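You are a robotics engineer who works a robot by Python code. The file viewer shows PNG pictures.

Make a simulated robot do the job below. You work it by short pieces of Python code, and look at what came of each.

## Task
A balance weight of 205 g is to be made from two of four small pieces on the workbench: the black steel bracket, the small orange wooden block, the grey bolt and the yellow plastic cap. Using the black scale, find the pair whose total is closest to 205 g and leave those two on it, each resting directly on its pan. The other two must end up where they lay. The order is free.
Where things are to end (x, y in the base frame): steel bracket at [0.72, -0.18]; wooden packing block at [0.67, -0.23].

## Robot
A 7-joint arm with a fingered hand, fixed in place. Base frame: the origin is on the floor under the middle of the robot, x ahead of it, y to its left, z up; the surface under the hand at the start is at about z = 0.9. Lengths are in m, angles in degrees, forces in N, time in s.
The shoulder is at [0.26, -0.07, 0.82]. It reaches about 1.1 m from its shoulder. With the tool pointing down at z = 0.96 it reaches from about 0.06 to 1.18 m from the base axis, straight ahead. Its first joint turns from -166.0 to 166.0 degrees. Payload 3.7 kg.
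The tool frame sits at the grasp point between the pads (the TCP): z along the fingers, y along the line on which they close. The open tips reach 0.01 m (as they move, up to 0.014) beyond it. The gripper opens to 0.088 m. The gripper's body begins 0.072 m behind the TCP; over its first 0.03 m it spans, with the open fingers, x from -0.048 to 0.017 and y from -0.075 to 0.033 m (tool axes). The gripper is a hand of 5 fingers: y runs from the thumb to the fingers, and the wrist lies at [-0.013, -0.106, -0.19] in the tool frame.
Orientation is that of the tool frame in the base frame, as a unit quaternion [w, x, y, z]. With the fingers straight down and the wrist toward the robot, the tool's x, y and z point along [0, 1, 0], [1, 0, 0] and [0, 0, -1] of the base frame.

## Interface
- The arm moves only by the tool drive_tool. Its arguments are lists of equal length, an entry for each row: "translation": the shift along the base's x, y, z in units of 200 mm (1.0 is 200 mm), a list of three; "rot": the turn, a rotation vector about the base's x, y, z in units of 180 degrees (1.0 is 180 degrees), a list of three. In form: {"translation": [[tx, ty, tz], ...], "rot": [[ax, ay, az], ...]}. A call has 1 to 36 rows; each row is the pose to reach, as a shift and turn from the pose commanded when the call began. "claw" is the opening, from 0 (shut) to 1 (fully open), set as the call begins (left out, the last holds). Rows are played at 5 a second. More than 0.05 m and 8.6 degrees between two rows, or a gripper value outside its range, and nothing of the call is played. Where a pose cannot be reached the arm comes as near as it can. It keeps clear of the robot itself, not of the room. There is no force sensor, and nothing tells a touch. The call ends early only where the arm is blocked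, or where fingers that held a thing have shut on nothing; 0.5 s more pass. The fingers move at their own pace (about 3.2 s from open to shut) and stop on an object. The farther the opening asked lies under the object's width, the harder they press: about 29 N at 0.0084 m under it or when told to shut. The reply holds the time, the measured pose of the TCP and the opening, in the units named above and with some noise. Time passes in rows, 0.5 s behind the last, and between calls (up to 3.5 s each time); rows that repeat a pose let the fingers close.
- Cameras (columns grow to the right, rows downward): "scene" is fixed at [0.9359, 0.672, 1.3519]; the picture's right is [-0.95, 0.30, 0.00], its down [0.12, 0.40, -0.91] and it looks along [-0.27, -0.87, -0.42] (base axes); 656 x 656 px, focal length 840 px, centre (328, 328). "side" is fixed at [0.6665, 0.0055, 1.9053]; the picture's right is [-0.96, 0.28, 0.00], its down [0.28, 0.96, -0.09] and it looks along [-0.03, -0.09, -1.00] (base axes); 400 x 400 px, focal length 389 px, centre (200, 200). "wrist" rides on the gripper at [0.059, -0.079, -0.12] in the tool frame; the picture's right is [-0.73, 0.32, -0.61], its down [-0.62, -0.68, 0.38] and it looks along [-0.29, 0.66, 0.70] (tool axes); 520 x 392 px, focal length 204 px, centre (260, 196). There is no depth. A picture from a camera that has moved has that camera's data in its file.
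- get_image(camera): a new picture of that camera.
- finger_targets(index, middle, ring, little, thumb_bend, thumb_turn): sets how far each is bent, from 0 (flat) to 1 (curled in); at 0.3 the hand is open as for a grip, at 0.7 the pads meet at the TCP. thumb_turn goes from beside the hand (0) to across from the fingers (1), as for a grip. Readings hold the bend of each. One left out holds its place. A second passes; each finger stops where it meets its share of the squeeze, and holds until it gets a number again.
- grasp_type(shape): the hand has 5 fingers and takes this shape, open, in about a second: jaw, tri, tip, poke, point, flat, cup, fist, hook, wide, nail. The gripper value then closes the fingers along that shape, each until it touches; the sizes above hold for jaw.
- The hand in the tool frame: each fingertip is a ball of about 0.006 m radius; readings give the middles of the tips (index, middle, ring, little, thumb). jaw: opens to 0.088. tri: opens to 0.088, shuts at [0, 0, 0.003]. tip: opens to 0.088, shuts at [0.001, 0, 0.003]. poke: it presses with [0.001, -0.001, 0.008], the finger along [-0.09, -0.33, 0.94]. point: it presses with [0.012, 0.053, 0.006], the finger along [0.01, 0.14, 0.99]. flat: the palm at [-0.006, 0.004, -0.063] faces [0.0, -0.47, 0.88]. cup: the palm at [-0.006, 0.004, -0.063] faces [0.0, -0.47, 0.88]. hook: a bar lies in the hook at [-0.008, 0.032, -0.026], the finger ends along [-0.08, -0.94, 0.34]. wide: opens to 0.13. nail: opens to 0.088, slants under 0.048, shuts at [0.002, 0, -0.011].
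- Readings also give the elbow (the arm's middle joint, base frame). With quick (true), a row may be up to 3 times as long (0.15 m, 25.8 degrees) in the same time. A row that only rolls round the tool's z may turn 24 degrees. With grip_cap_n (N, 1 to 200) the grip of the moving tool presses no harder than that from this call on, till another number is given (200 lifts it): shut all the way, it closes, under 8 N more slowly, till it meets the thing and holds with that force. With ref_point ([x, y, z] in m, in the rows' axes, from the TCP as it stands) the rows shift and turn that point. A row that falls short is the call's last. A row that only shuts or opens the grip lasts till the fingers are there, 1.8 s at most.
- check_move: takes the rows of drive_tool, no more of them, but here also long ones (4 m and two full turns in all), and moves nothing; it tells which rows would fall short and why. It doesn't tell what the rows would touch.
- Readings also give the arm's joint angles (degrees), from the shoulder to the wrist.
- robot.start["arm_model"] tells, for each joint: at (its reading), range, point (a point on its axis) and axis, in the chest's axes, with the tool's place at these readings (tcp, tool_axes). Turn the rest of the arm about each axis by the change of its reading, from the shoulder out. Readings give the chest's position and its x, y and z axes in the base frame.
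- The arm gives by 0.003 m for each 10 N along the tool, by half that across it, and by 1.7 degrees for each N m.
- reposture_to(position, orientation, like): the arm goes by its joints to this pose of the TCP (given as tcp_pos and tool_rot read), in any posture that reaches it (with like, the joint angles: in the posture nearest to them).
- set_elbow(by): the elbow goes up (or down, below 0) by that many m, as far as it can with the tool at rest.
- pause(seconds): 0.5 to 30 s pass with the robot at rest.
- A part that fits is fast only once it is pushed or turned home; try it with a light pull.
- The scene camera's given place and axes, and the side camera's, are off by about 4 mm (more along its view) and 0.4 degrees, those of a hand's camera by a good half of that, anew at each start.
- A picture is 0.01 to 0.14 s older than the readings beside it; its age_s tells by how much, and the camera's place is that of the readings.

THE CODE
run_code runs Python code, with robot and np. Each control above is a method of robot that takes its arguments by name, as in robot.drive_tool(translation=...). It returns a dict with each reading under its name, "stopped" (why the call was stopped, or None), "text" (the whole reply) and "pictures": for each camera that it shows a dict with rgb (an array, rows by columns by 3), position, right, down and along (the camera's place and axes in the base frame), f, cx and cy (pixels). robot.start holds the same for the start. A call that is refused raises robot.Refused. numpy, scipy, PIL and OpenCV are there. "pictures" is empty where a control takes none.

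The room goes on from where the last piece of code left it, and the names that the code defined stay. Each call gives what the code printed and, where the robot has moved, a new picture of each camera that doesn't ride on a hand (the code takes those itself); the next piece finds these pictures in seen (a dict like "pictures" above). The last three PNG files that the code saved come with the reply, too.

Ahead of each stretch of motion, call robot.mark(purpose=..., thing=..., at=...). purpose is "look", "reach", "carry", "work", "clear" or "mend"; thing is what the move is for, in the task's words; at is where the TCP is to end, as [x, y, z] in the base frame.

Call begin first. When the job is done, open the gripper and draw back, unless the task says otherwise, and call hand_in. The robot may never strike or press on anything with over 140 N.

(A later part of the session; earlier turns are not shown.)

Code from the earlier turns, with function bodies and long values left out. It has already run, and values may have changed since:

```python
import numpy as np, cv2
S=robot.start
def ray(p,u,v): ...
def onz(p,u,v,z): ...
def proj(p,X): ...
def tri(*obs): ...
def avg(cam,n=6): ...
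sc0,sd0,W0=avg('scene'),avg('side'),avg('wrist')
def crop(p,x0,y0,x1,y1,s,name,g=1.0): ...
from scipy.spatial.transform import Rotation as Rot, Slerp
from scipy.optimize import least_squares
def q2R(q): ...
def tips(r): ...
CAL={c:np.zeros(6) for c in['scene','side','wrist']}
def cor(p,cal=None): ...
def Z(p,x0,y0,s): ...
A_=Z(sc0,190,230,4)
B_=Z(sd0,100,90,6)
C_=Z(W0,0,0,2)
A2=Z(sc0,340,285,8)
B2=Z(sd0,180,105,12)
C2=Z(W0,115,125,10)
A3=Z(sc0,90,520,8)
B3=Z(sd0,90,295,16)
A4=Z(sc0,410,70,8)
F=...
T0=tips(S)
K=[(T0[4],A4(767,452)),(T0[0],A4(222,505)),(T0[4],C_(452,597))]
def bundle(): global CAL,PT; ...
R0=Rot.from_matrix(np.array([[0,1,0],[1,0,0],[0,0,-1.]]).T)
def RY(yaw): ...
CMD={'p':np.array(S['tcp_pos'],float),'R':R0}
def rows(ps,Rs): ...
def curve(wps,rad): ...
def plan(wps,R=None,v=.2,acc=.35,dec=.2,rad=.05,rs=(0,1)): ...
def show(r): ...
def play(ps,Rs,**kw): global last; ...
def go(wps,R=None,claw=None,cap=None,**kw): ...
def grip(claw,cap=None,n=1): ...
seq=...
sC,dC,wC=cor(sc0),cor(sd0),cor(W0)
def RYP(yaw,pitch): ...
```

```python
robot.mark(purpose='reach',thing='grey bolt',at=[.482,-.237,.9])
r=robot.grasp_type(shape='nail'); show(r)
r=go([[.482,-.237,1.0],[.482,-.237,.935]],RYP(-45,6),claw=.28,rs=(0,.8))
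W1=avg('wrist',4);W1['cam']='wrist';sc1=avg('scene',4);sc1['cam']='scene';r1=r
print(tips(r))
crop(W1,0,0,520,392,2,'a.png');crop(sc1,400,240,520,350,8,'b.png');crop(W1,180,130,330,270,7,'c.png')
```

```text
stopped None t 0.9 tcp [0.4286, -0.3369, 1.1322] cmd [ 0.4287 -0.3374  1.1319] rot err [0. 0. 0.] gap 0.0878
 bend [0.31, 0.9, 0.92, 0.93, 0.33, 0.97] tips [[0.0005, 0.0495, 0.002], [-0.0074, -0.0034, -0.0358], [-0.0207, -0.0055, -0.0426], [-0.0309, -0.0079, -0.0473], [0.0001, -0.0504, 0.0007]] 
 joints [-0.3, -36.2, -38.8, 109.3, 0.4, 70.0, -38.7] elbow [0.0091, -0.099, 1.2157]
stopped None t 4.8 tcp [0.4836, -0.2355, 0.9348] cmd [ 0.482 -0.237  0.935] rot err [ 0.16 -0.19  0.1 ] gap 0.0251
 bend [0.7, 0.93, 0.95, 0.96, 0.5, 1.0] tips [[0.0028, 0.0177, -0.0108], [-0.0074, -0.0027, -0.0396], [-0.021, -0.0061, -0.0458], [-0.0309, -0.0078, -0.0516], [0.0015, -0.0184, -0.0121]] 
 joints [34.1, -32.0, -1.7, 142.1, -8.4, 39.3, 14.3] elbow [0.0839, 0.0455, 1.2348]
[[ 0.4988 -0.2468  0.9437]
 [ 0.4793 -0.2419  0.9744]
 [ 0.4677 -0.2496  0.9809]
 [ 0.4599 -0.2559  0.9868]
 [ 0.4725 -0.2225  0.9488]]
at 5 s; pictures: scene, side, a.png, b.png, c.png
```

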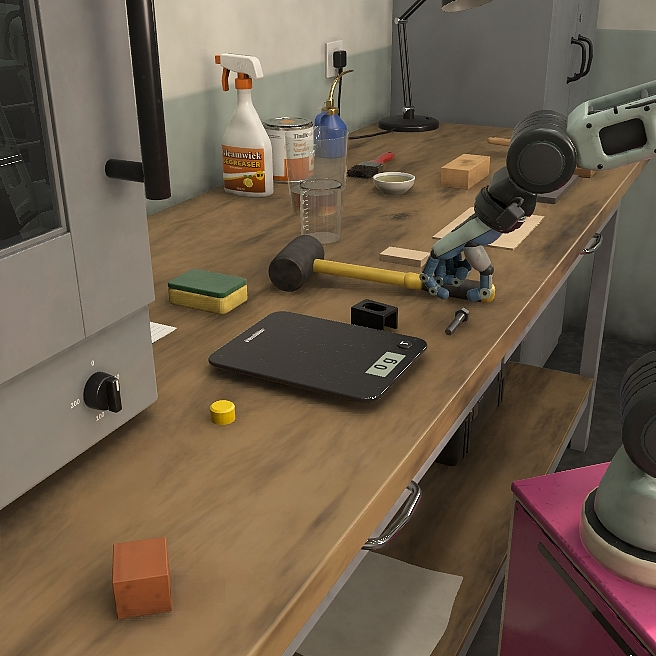

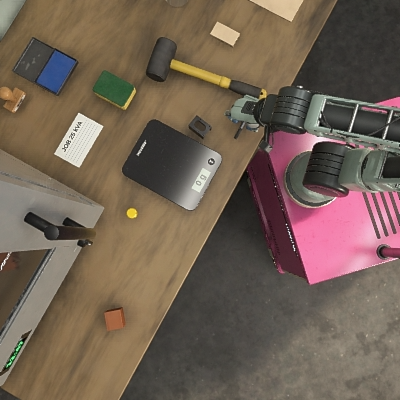

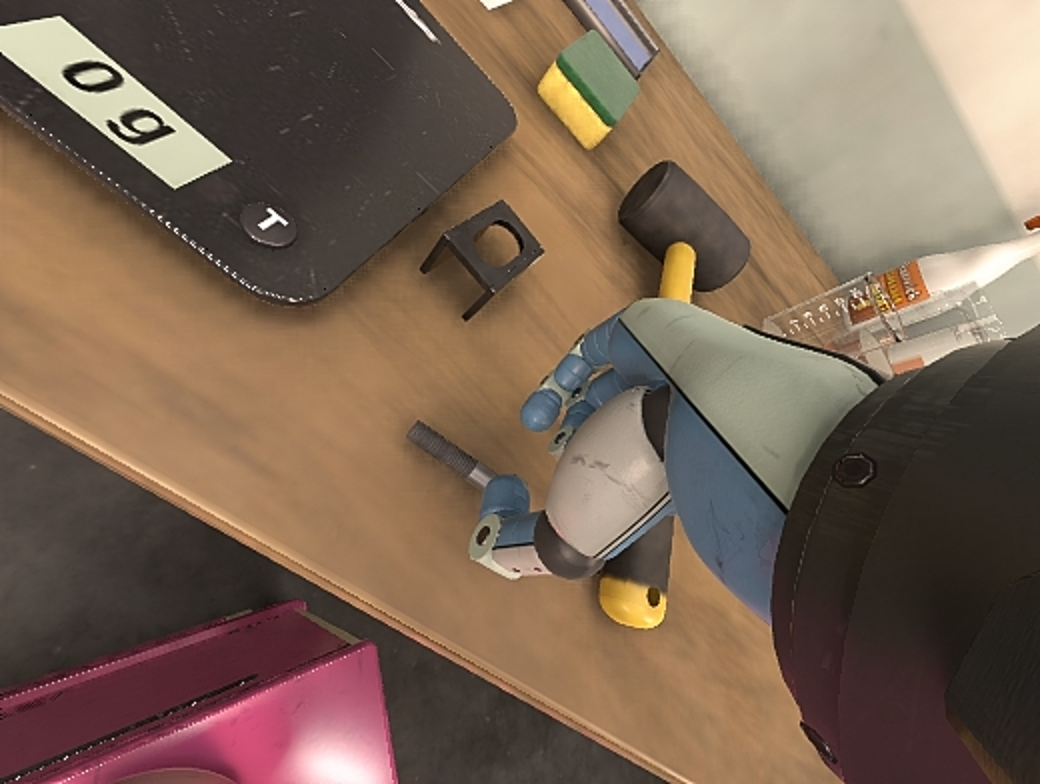

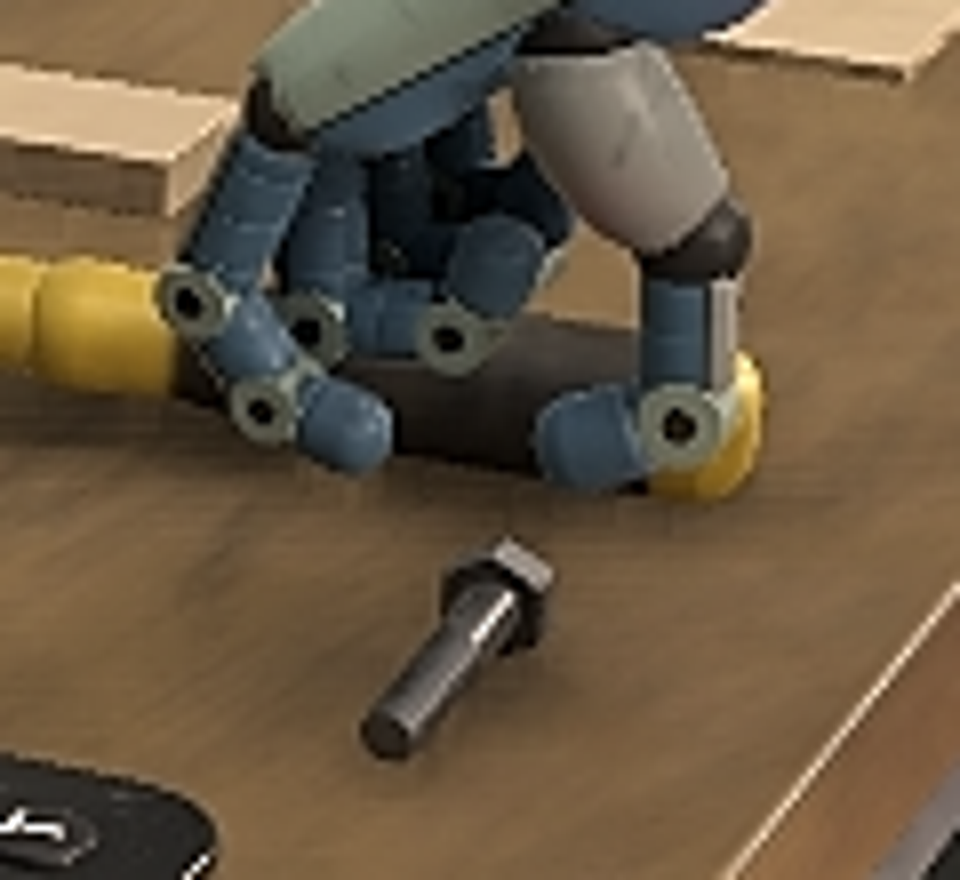

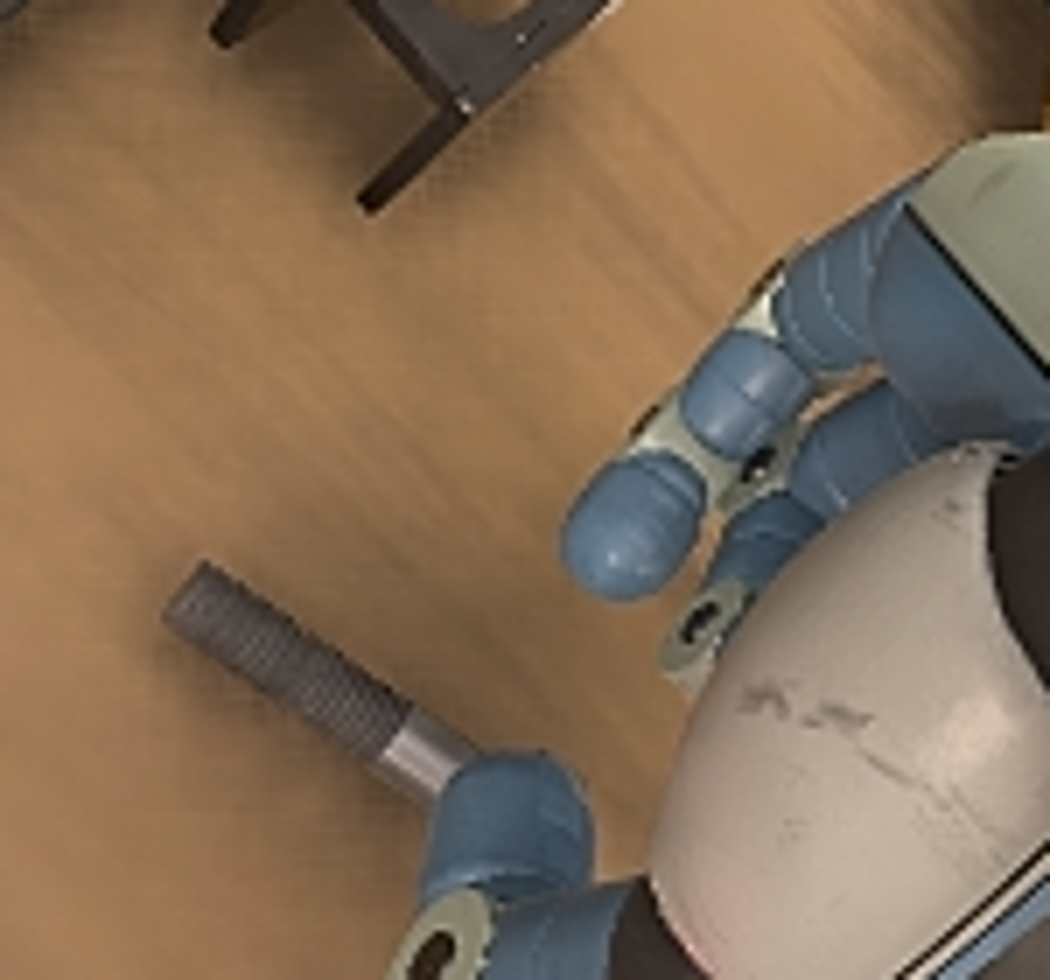

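```python
D_=Z(W1,0,0,2);D2=Z(W1,180,130,7);A5=Z(sc1,400,240,8)
F['bend'].append(D2(184,590));F['br3'].append(D2(470,116));F['br3b'].append(D2(372,216));F['br2'].append(D_(543,251));F['br1'].append(D_(503,199));F['br4'].append(D_(443,234))
F['button'].append(D_(271,222));F['d1'].append(D_(232,161));F['d2'].append(D_(175,189));F['d4'].append(D_(58,16));F['hole'].append(D_(654,597))
F['thr']=[A5(463,645),B2(724,285),C2(196,787),D2(392,735)]
T1=tips(r1)
K+= [(T1[0],A5(352,432)),(T1[4],A5(582,444)),(T1[0],D2(621,540)),(T1[4],D2(520,822))]
bundle()
w=cor(W1)
for a,b in [((205,560),(160,617)),((416,704),(370,765))]:
    pa,pb=[onz(w,*D2(*c)[1:],.904) for c in (a,b)]; print(pa,pb,np.linalg.norm(pa-pb))
```

```text
{'scene': array([-0.0014, -0.0012,  0.0053,  0.0026, -0.0059,  0.0093]), 'side': array([-0.0002, -0.0003, -0.0022,  0.0017,  0.0006,  0.0005]), 'wrist': array([-0.0009,  0.0019, -0.0033,  0.0001,  0.0006,  0.001 ])} rms 0.5432695088946846
cap [ 0.8177 -0.0988  0.9153] [ 0.1  0.1 -0.1 -0.   0.2 -0.1]
button [ 0.5851 -0.1694  0.9202] [-0.1 -0.2 -0.1  0.1  0.3  0.1 -0.2  0.1]
bhead [ 0.4704 -0.2502  0.9086] [ 0.   0.   0.2  0.   0.1 -0.1]
bend [ 0.5067 -0.2138  0.9044] [ 0.2  0.2 -0.1  0.   0.1 -0.4  0.2  0. ]
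br1 [ 0.6163 -0.2753  0.9286] [-0.  -0.2 -0.1 -0.3 -0.3  0.8 -0.2 -0.2]
br2 [ 0.5884 -0.2941  0.9287] [ 0.   0.2 -0.   0.4 -0.1  0.1  0.4 -0.1]
br3 [ 0.5595 -0.2542  0.9289] [ 0.1  0.1 -0.2  0.1  0.1 -0.1  0.1  0. ]
br4 [ 0.587  -0.2346  0.9286] [ 0.1  0.2 -0.1 -0.   0.2 -0.6  0.1  0.1]
br3b [ 0.5597 -0.255   0.8993] [-0.1 -0.3 -0.1  0.5 -0.3 -0. ]
d1 [ 0.6104 -0.1601  0.9181] [-0.2 -0.1 -0.1  0.2 -0.5  0.1  0.   0. ]
d2 [ 0.5936 -0.1433  0.9182] [ 0.1 -0.   0.2  0.4  0.5  0.1 -0.   0. ]
d3 [ 0.6363 -0.1004  0.918 ] [-0.2 -0.1  0.1 -0.  -0.3  0.1]
d4 [ 0.6529 -0.1176  0.9175] [ 0.   0.2 -0.1 -0.3 -1.1 -0.   0.1 -0.1]
k1 [0.9428 0.1201 0.9345] [-0.1 -0.   0.3 -0. ]
k2 [0.9035 0.1234 0.9338] [ 0.1  0.  -0.3  0. ]
k3 [0.9076 0.1672 0.9342] [ 0.   0.  -0.2  0. ]
k4 [0.9462 0.1647 0.9348] [-0.  -0.   0.1 -0. ]
hole [ 0.4085 -0.3049  0.924 ] [-0.1  0.1 -0.1 -0.1  0.6 -0.3 -0.1  0.7]
thr [ 0.4847 -0.2347  0.9082] [-0.5  0.1  0.6 -0.4 -0.1 -0.2 -0.   0.1]
scene [0.3725 0.0834]
scene [1.0974 0.663 ]
wrist [-0.1394  0.1278]
scene [ 0.7567 -0.7838]
scene [-0.7247 -1.6715]
wrist [-1.417  -0.5793]
wrist [-0.7235 -0.9772]
[ 0.5102 -0.2172  0.904 ] [ 0.504  -0.2103  0.904 ] 0.00921871989616463
[ 0.4883 -0.2415  0.904 ] [ 0.482  -0.2332  0.904 ] 0.010395470582207605
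at 5 s; pictures: none, as the robot has not moved
```

```python
BOLT=np.array([.4807,-.2383,.897]);RB=RYP(-45,6)
robot.mark(purpose='reach',thing='grey bolt',at=BOLT.tolist())
r=go([BOLT],v=.08,dec=.1); print(tips(r)[[0,4]])
r=grip(0,cap=5); print(tips(r)[[0,4]])
def look(box=(400,260,520,370),s=8,wb=(180,130,330,290)):
    global Wn,Sn
    Wn=avg('wrist',3);Wn['cam']='wrist';Sn=avg('scene',3);Sn['cam']='scene'
    crop(Wn,0,0,520,392,2,'a.png');crop(Sn,*box,s,'b.png');crop(Wn,*wb,6,'c.png')
look()
```

```text
stopped None t 6.1 tcp [0.4808, -0.2377, 0.8986] cmd [ 0.4807 -0.2383  0.897 ] rot err [ 0.27 -0.15  0.1 ] gap 0.0251
 bend [0.7, 0.93, 0.95, 0.96, 0.5, 1.0] tips [[0.0028, 0.0177, -0.0108], [-0.0074, -0.0027, -0.0396], [-0.021, -0.0061, -0.0458], [-0.0309, -0.0078, -0.0516], [0.0015, -0.0184, -0.0121]] 
 joints [34.7, -30.3, -2.0, 146.5, -9.2, 33.3, 14.7] elbow [0.0954, 0.0436, 1.2416]
[[ 0.496  -0.249   0.9075]
 [ 0.4698 -0.2247  0.9126]]
stopped None t 8.0 tcp [0.4808, -0.2378, 0.8991] cmd [ 0.4807 -0.2383  0.897 ] rot err [ 0.16 -0.19  0.1 ] gap 0.0051
 bend [0.75, 0.97, 0.98, 0.99, 0.5, 1.0] tips [[0.003, 0.0063, -0.0097], [-0.0068, -0.0028, -0.0436], [-0.0216, -0.0061, -0.0504], [-0.0309, -0.0071, -0.0549], [0.0019, -0.0109, -0.012]] 
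 joints [34.6, -30.4, -2.0, 146.4, -9.2, 33.3, 14.7] elbow [0.0954, 0.0436, 1.2416]
[[ 0.488  -0.2408  0.9081]
 [ 0.4753 -0.2297  0.9122]]
at 8 s; pictures: scene, side, a.png, b.png, c.png
```

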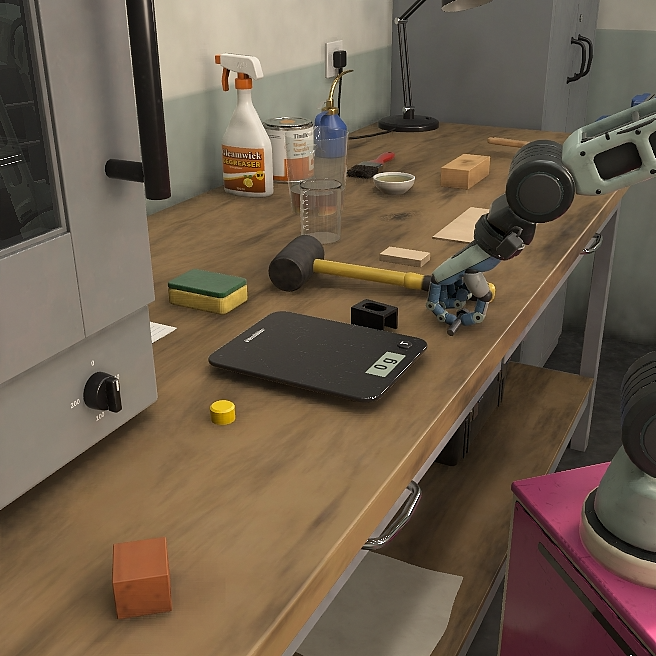

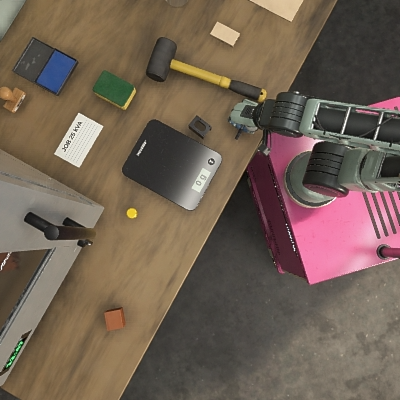

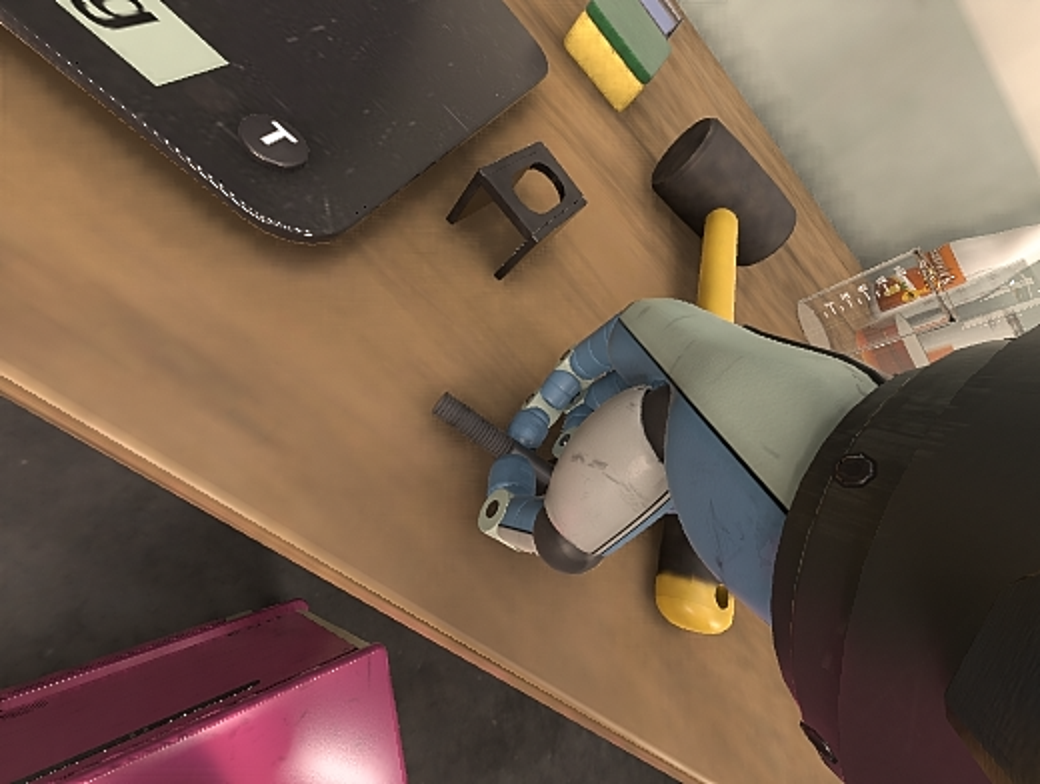

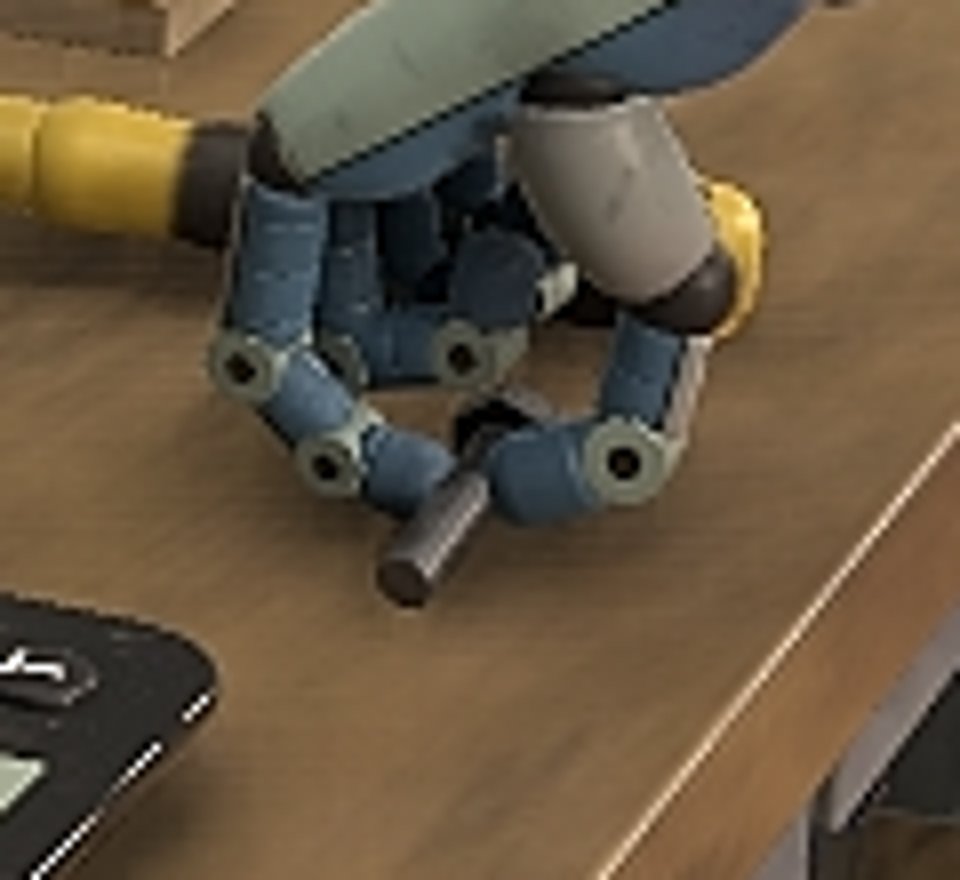

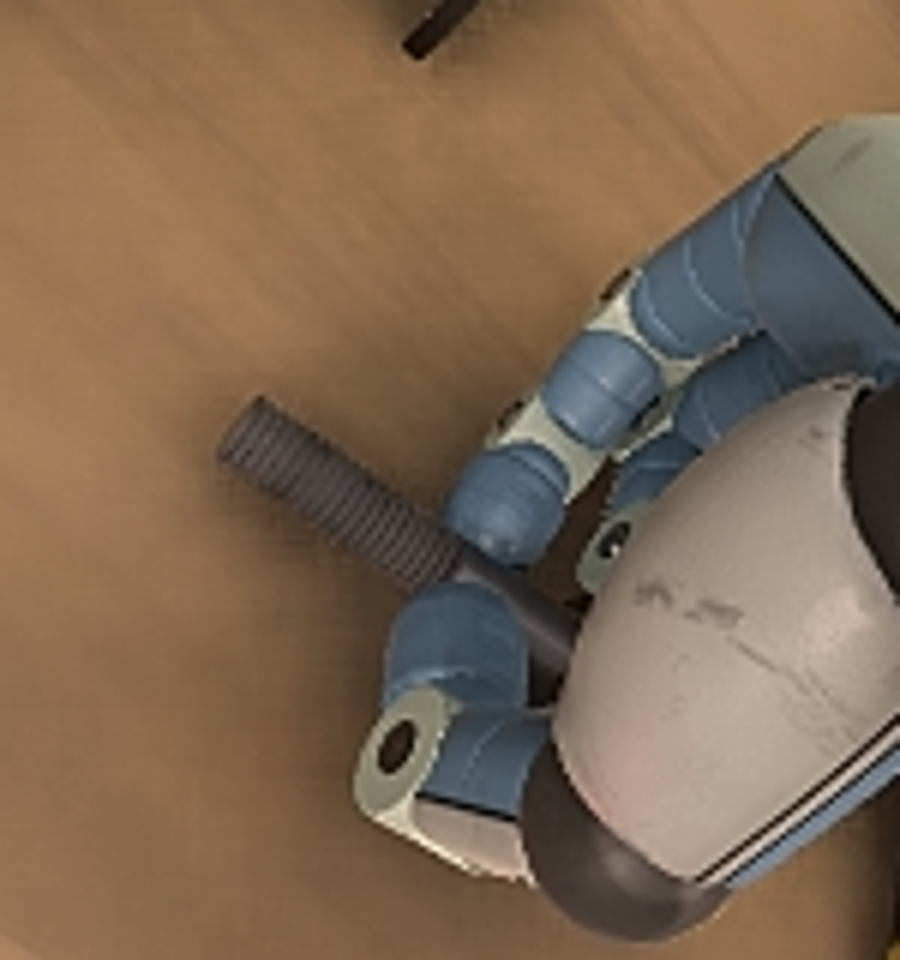

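```python
PB=np.array([.68,-.205,.918])
robot.mark(purpose='carry',thing='grey bolt',at=PB.tolist())
def carry(to,h,R=None,via=[],slow=3,**kw):
    p0=CMD['p'].copy(); pre=[p0+[0,0,.008*(i+1)] for i in range(slow)]
    if slow: CMD['p']=pre[-1]
    ps,Rs=plan([[p0[0],p0[1],h]]+[[*v,h] for v in via]+[[to[0],to[1],h],to],R,**kw)
    CMD['p']=p0
    return play(pre+list(ps),[CMD['R']]*slow+Rs)
r=carry(PB,.965,v=.15,acc=.2,dec=.1,rad=.035)
look(box=(270,270,430,400),s=7)
```

```text
stopped None t 12.1 tcp [0.6802, -0.2062, 0.9184] cmd [ 0.68  -0.205  0.918] rot err [ 0.26 -0.14 -0.05] gap 0.0045
 bend [0.75, 0.99, 1.0, 1.0, 0.5, 1.0] tips [[0.003, 0.0063, -0.0097], [-0.0066, -0.0028, -0.0472], [-0.0209, -0.0049, -0.0529], [-0.0304, -0.0062, -0.0571], [0.002, -0.0102, -0.0119]] 
 joints [38.1, -8.3, 22.2, 127.2, -20.4, 34.8, 44.0] elbow [0.2462, -0.0404, 1.2897]
at 12 s; pictures: scene, side, a.png, b.png, c.png
```

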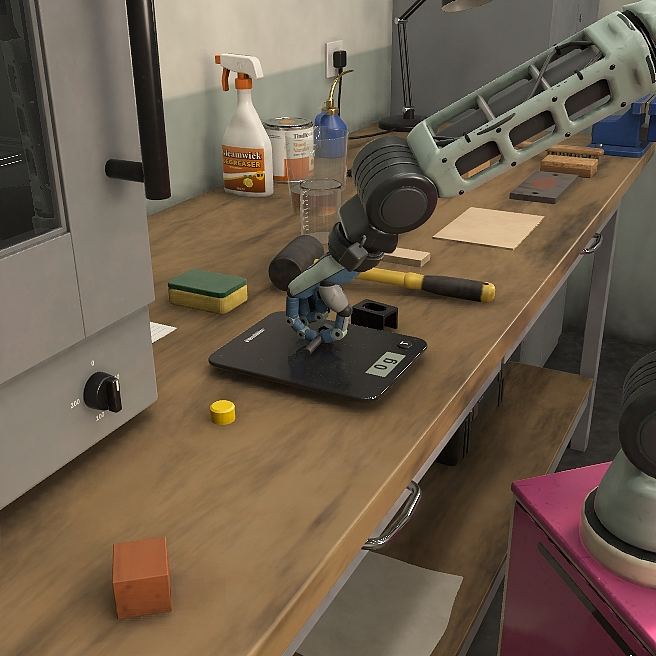

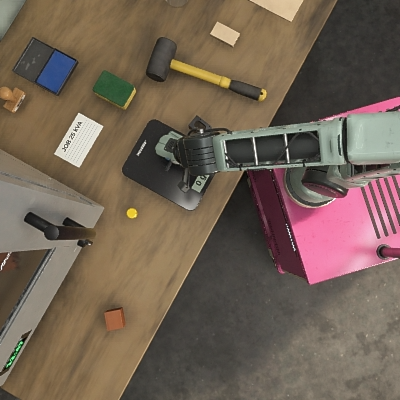

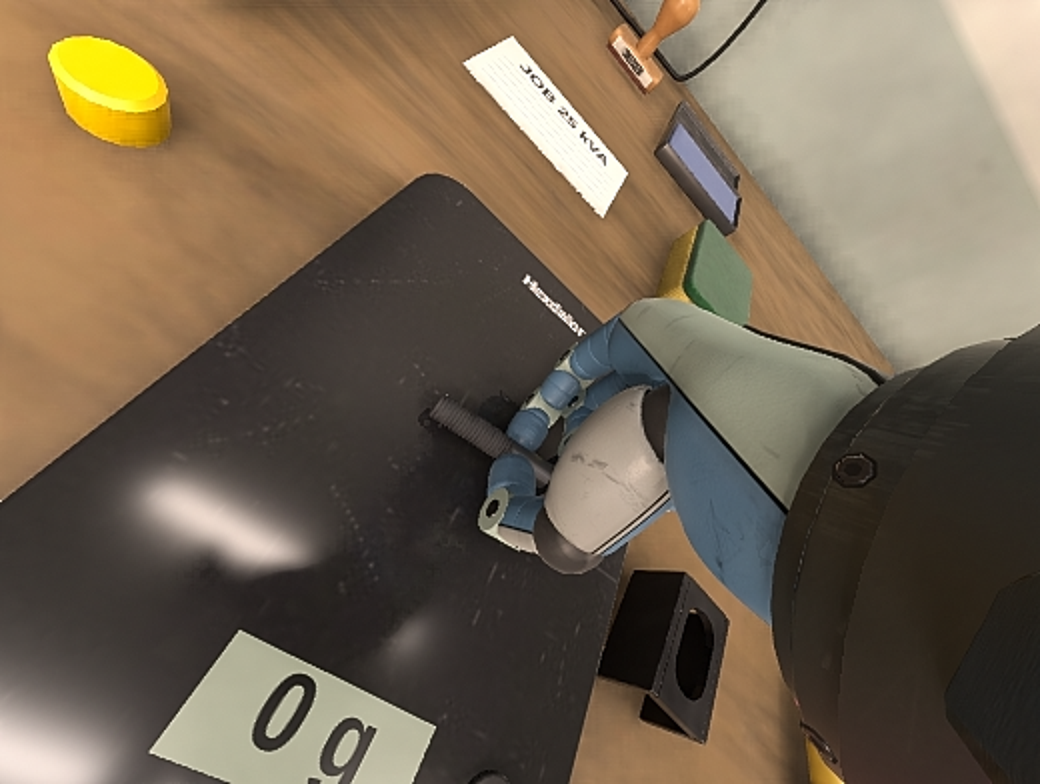

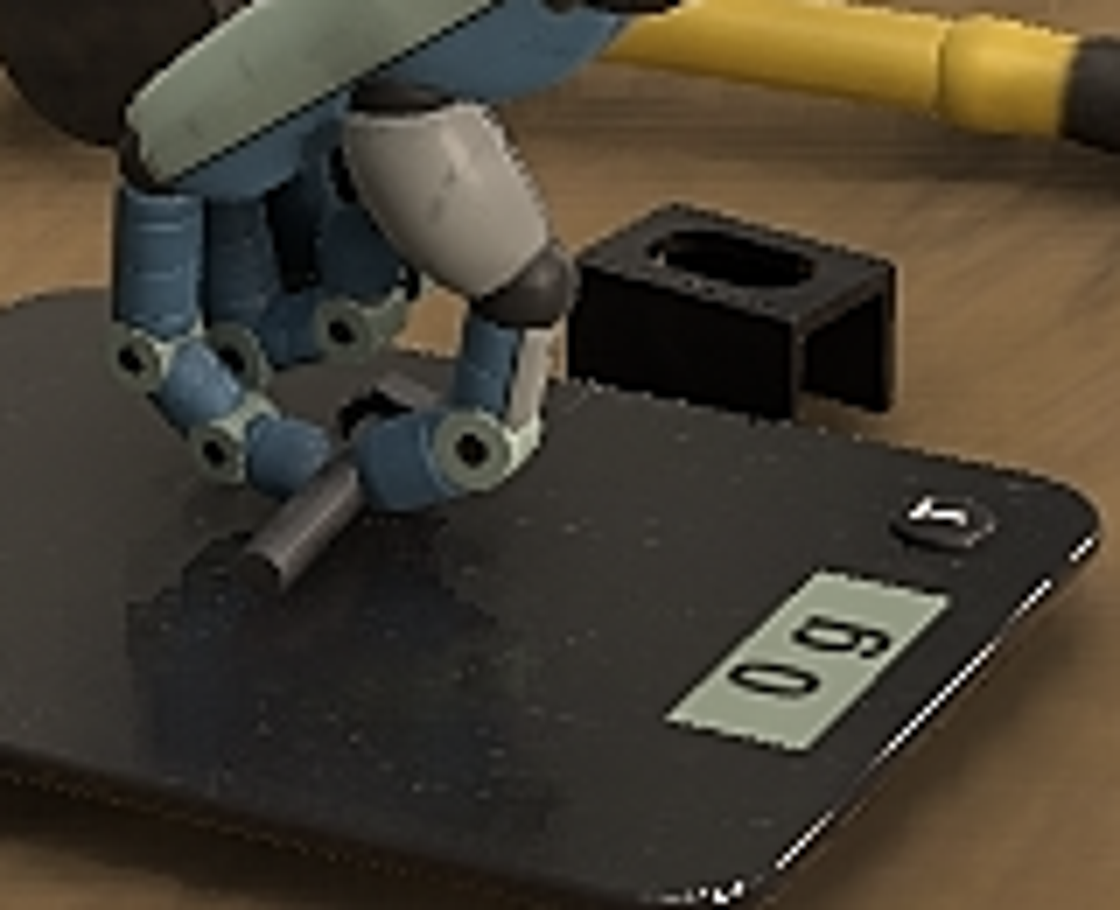

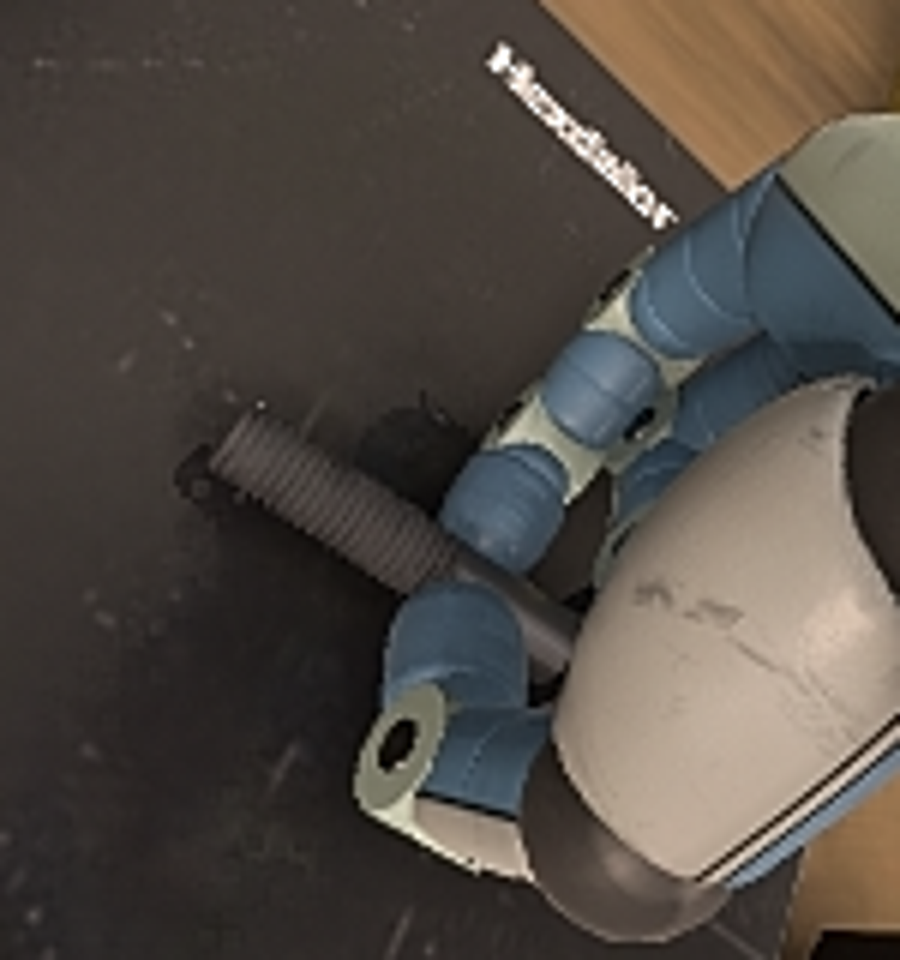

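```python
W2=Wn
robot.mark(purpose='clear',thing='grey bolt',at=(PB+[0,0,.005]).tolist())
r=play([PB]*4+[PB+[0,0,.002],PB+[0,0,.005]],[RB]*6,claw=.28)
r=robot.pause(seconds=1.0)
look(box=(270,270,430,400),s=7)
```

```text
stopped None t 14.6 tcp [0.6798, -0.205, 0.9253] cmd [ 0.68  -0.205  0.923] rot err [ 0.26 -0.14 -0.05] gap 0.0248
 bend [0.7, 0.93, 0.95, 0.96, 0.5, 1.0] tips [[0.0015, 0.018, -0.0102], [-0.0068, -0.0032, -0.0395], [-0.0208, -0.0064, -0.0459], [-0.0302, -0.0065, -0.0514], [0.0013, -0.0191, -0.0125]] 
 joints [37.8, -8.6, 22.0, 126.6, -19.9, 35.6, 43.4] elbow [0.2462, -0.0387, 1.2852]
at 16 s; pictures: scene, side, a.png, b.png, c.png
```

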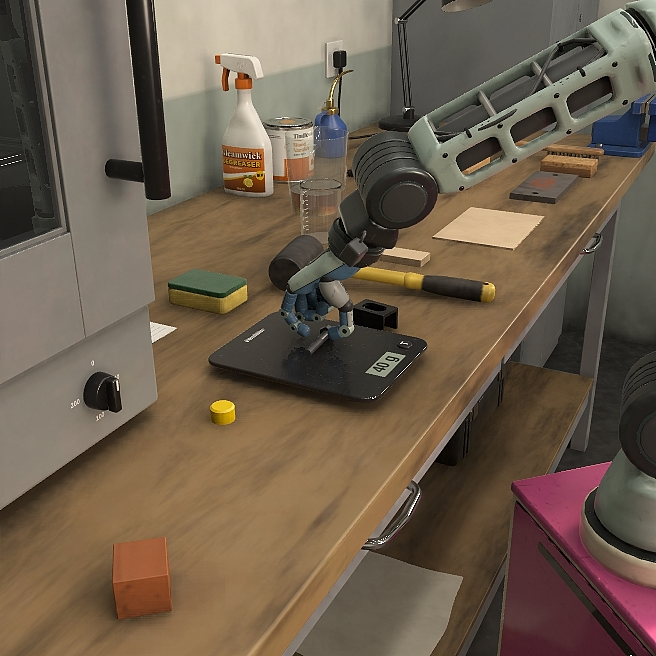

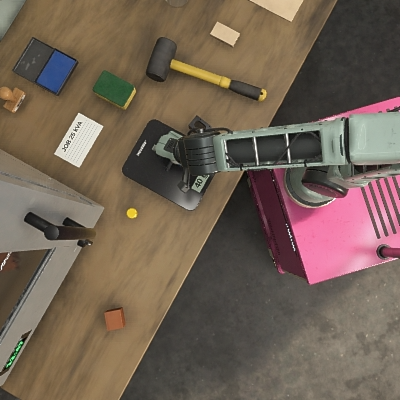

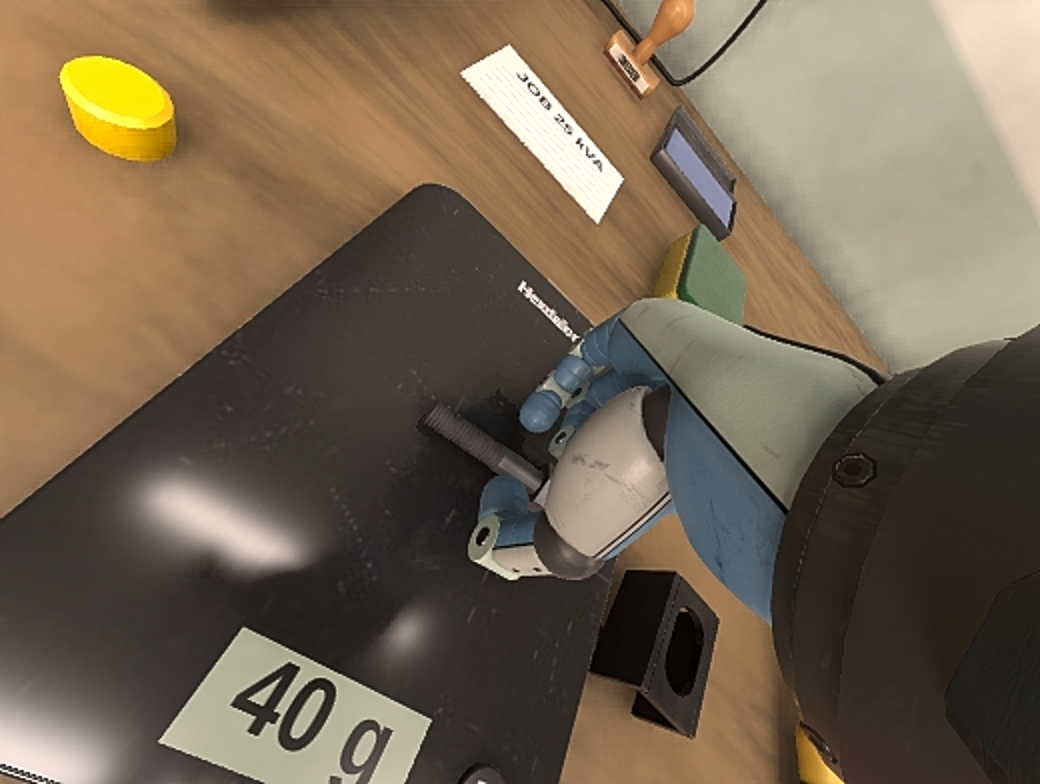

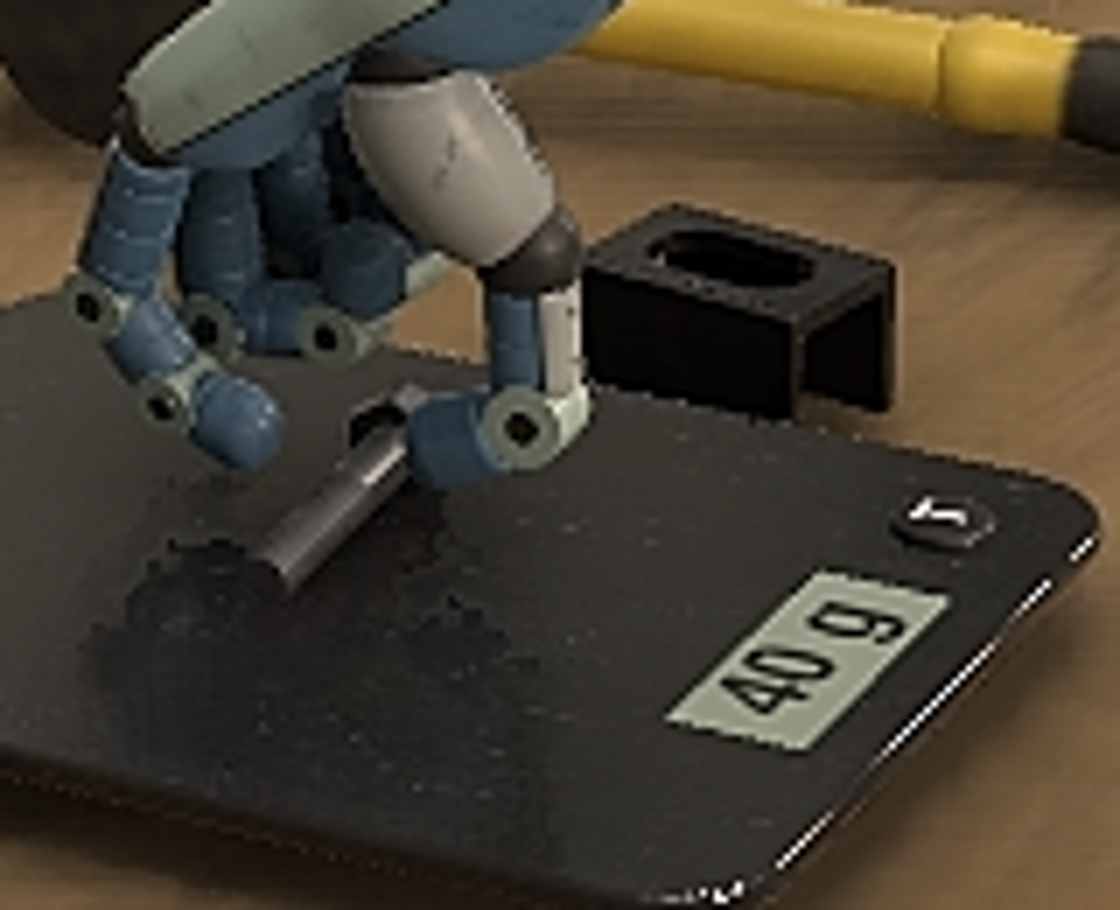

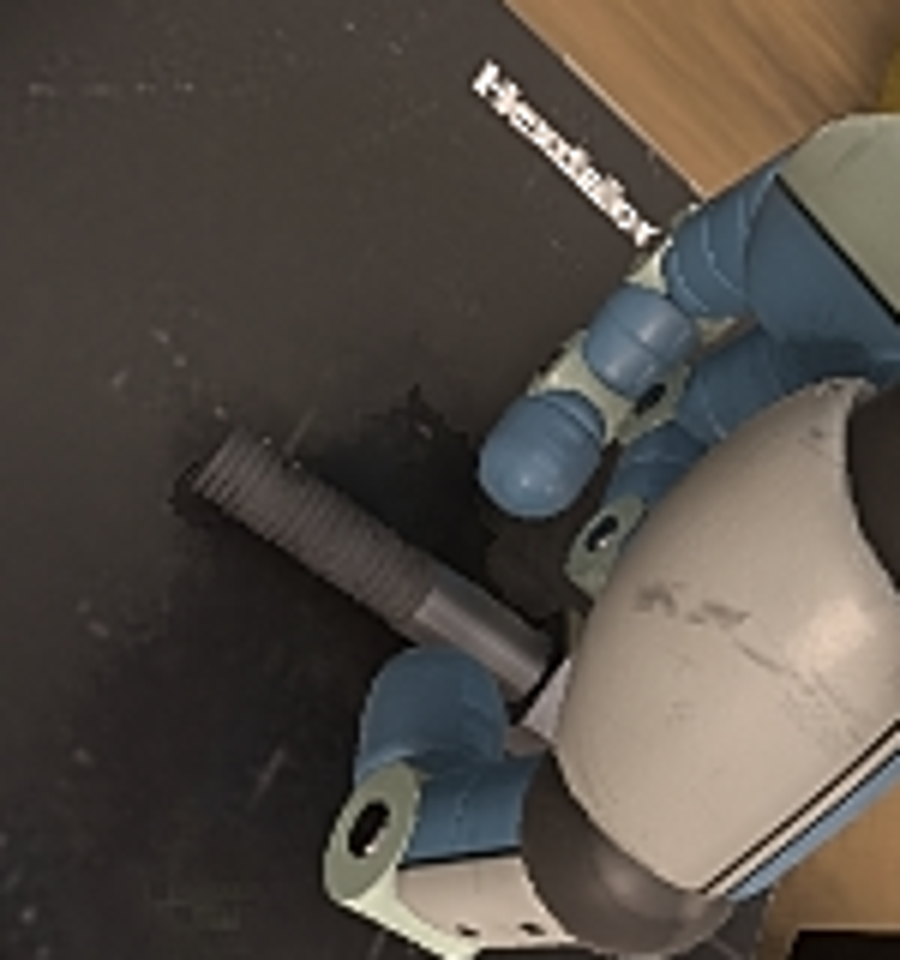

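```python
W3=Wn
robot.mark(purpose='reach',thing='grey bolt',at=[.68,-.205,.916])
r=go([[.68,-.205,.916]],v=.05,dec=.1)
r=grip(0,cap=5)
look(box=(270,270,430,400),s=7)
```

```text
stopped None t 16.7 tcp [0.6822, -0.2052, 0.9185] cmd [ 0.68  -0.205  0.916] rot err [ 0.26 -0.14 -0.05] gap 0.0248
 bend [0.7, 0.93, 0.95, 0.96, 0.5, 1.0] tips [[0.0015, 0.018, -0.0102], [-0.0068, -0.0032, -0.0395], [-0.0208, -0.0064, -0.0459], [-0.0302, -0.0065, -0.0514], [0.0013, -0.0191, -0.0125]] 
 joints [38.0, -8.1, 22.4, 127.3, -20.8, 34.7, 44.5] elbow [0.2522, -0.0414, 1.2875]
stopped None t 18.4 tcp [0.6821, -0.2052, 0.9183] cmd [ 0.68  -0.205  0.916] rot err [ 0.26 -0.14 -0.05] gap 0.0037
 bend [0.75, 0.96, 0.97, 0.99, 0.5, 1.0] tips [[0.0031, 0.005, -0.0105], [-0.0068, -0.0029, -0.0436], [-0.0205, -0.0062, -0.0486], [-0.0298, -0.0079, -0.0549], [0.0018, -0.0124, -0.0113]] 
 joints [38.0, -8.1, 22.4, 127.3, -20.8, 34.7, 44.5] elbow [0.2522, -0.0414, 1.2875]
at 18 s; pictures: scene, side, a.png, b.png, c.png
```

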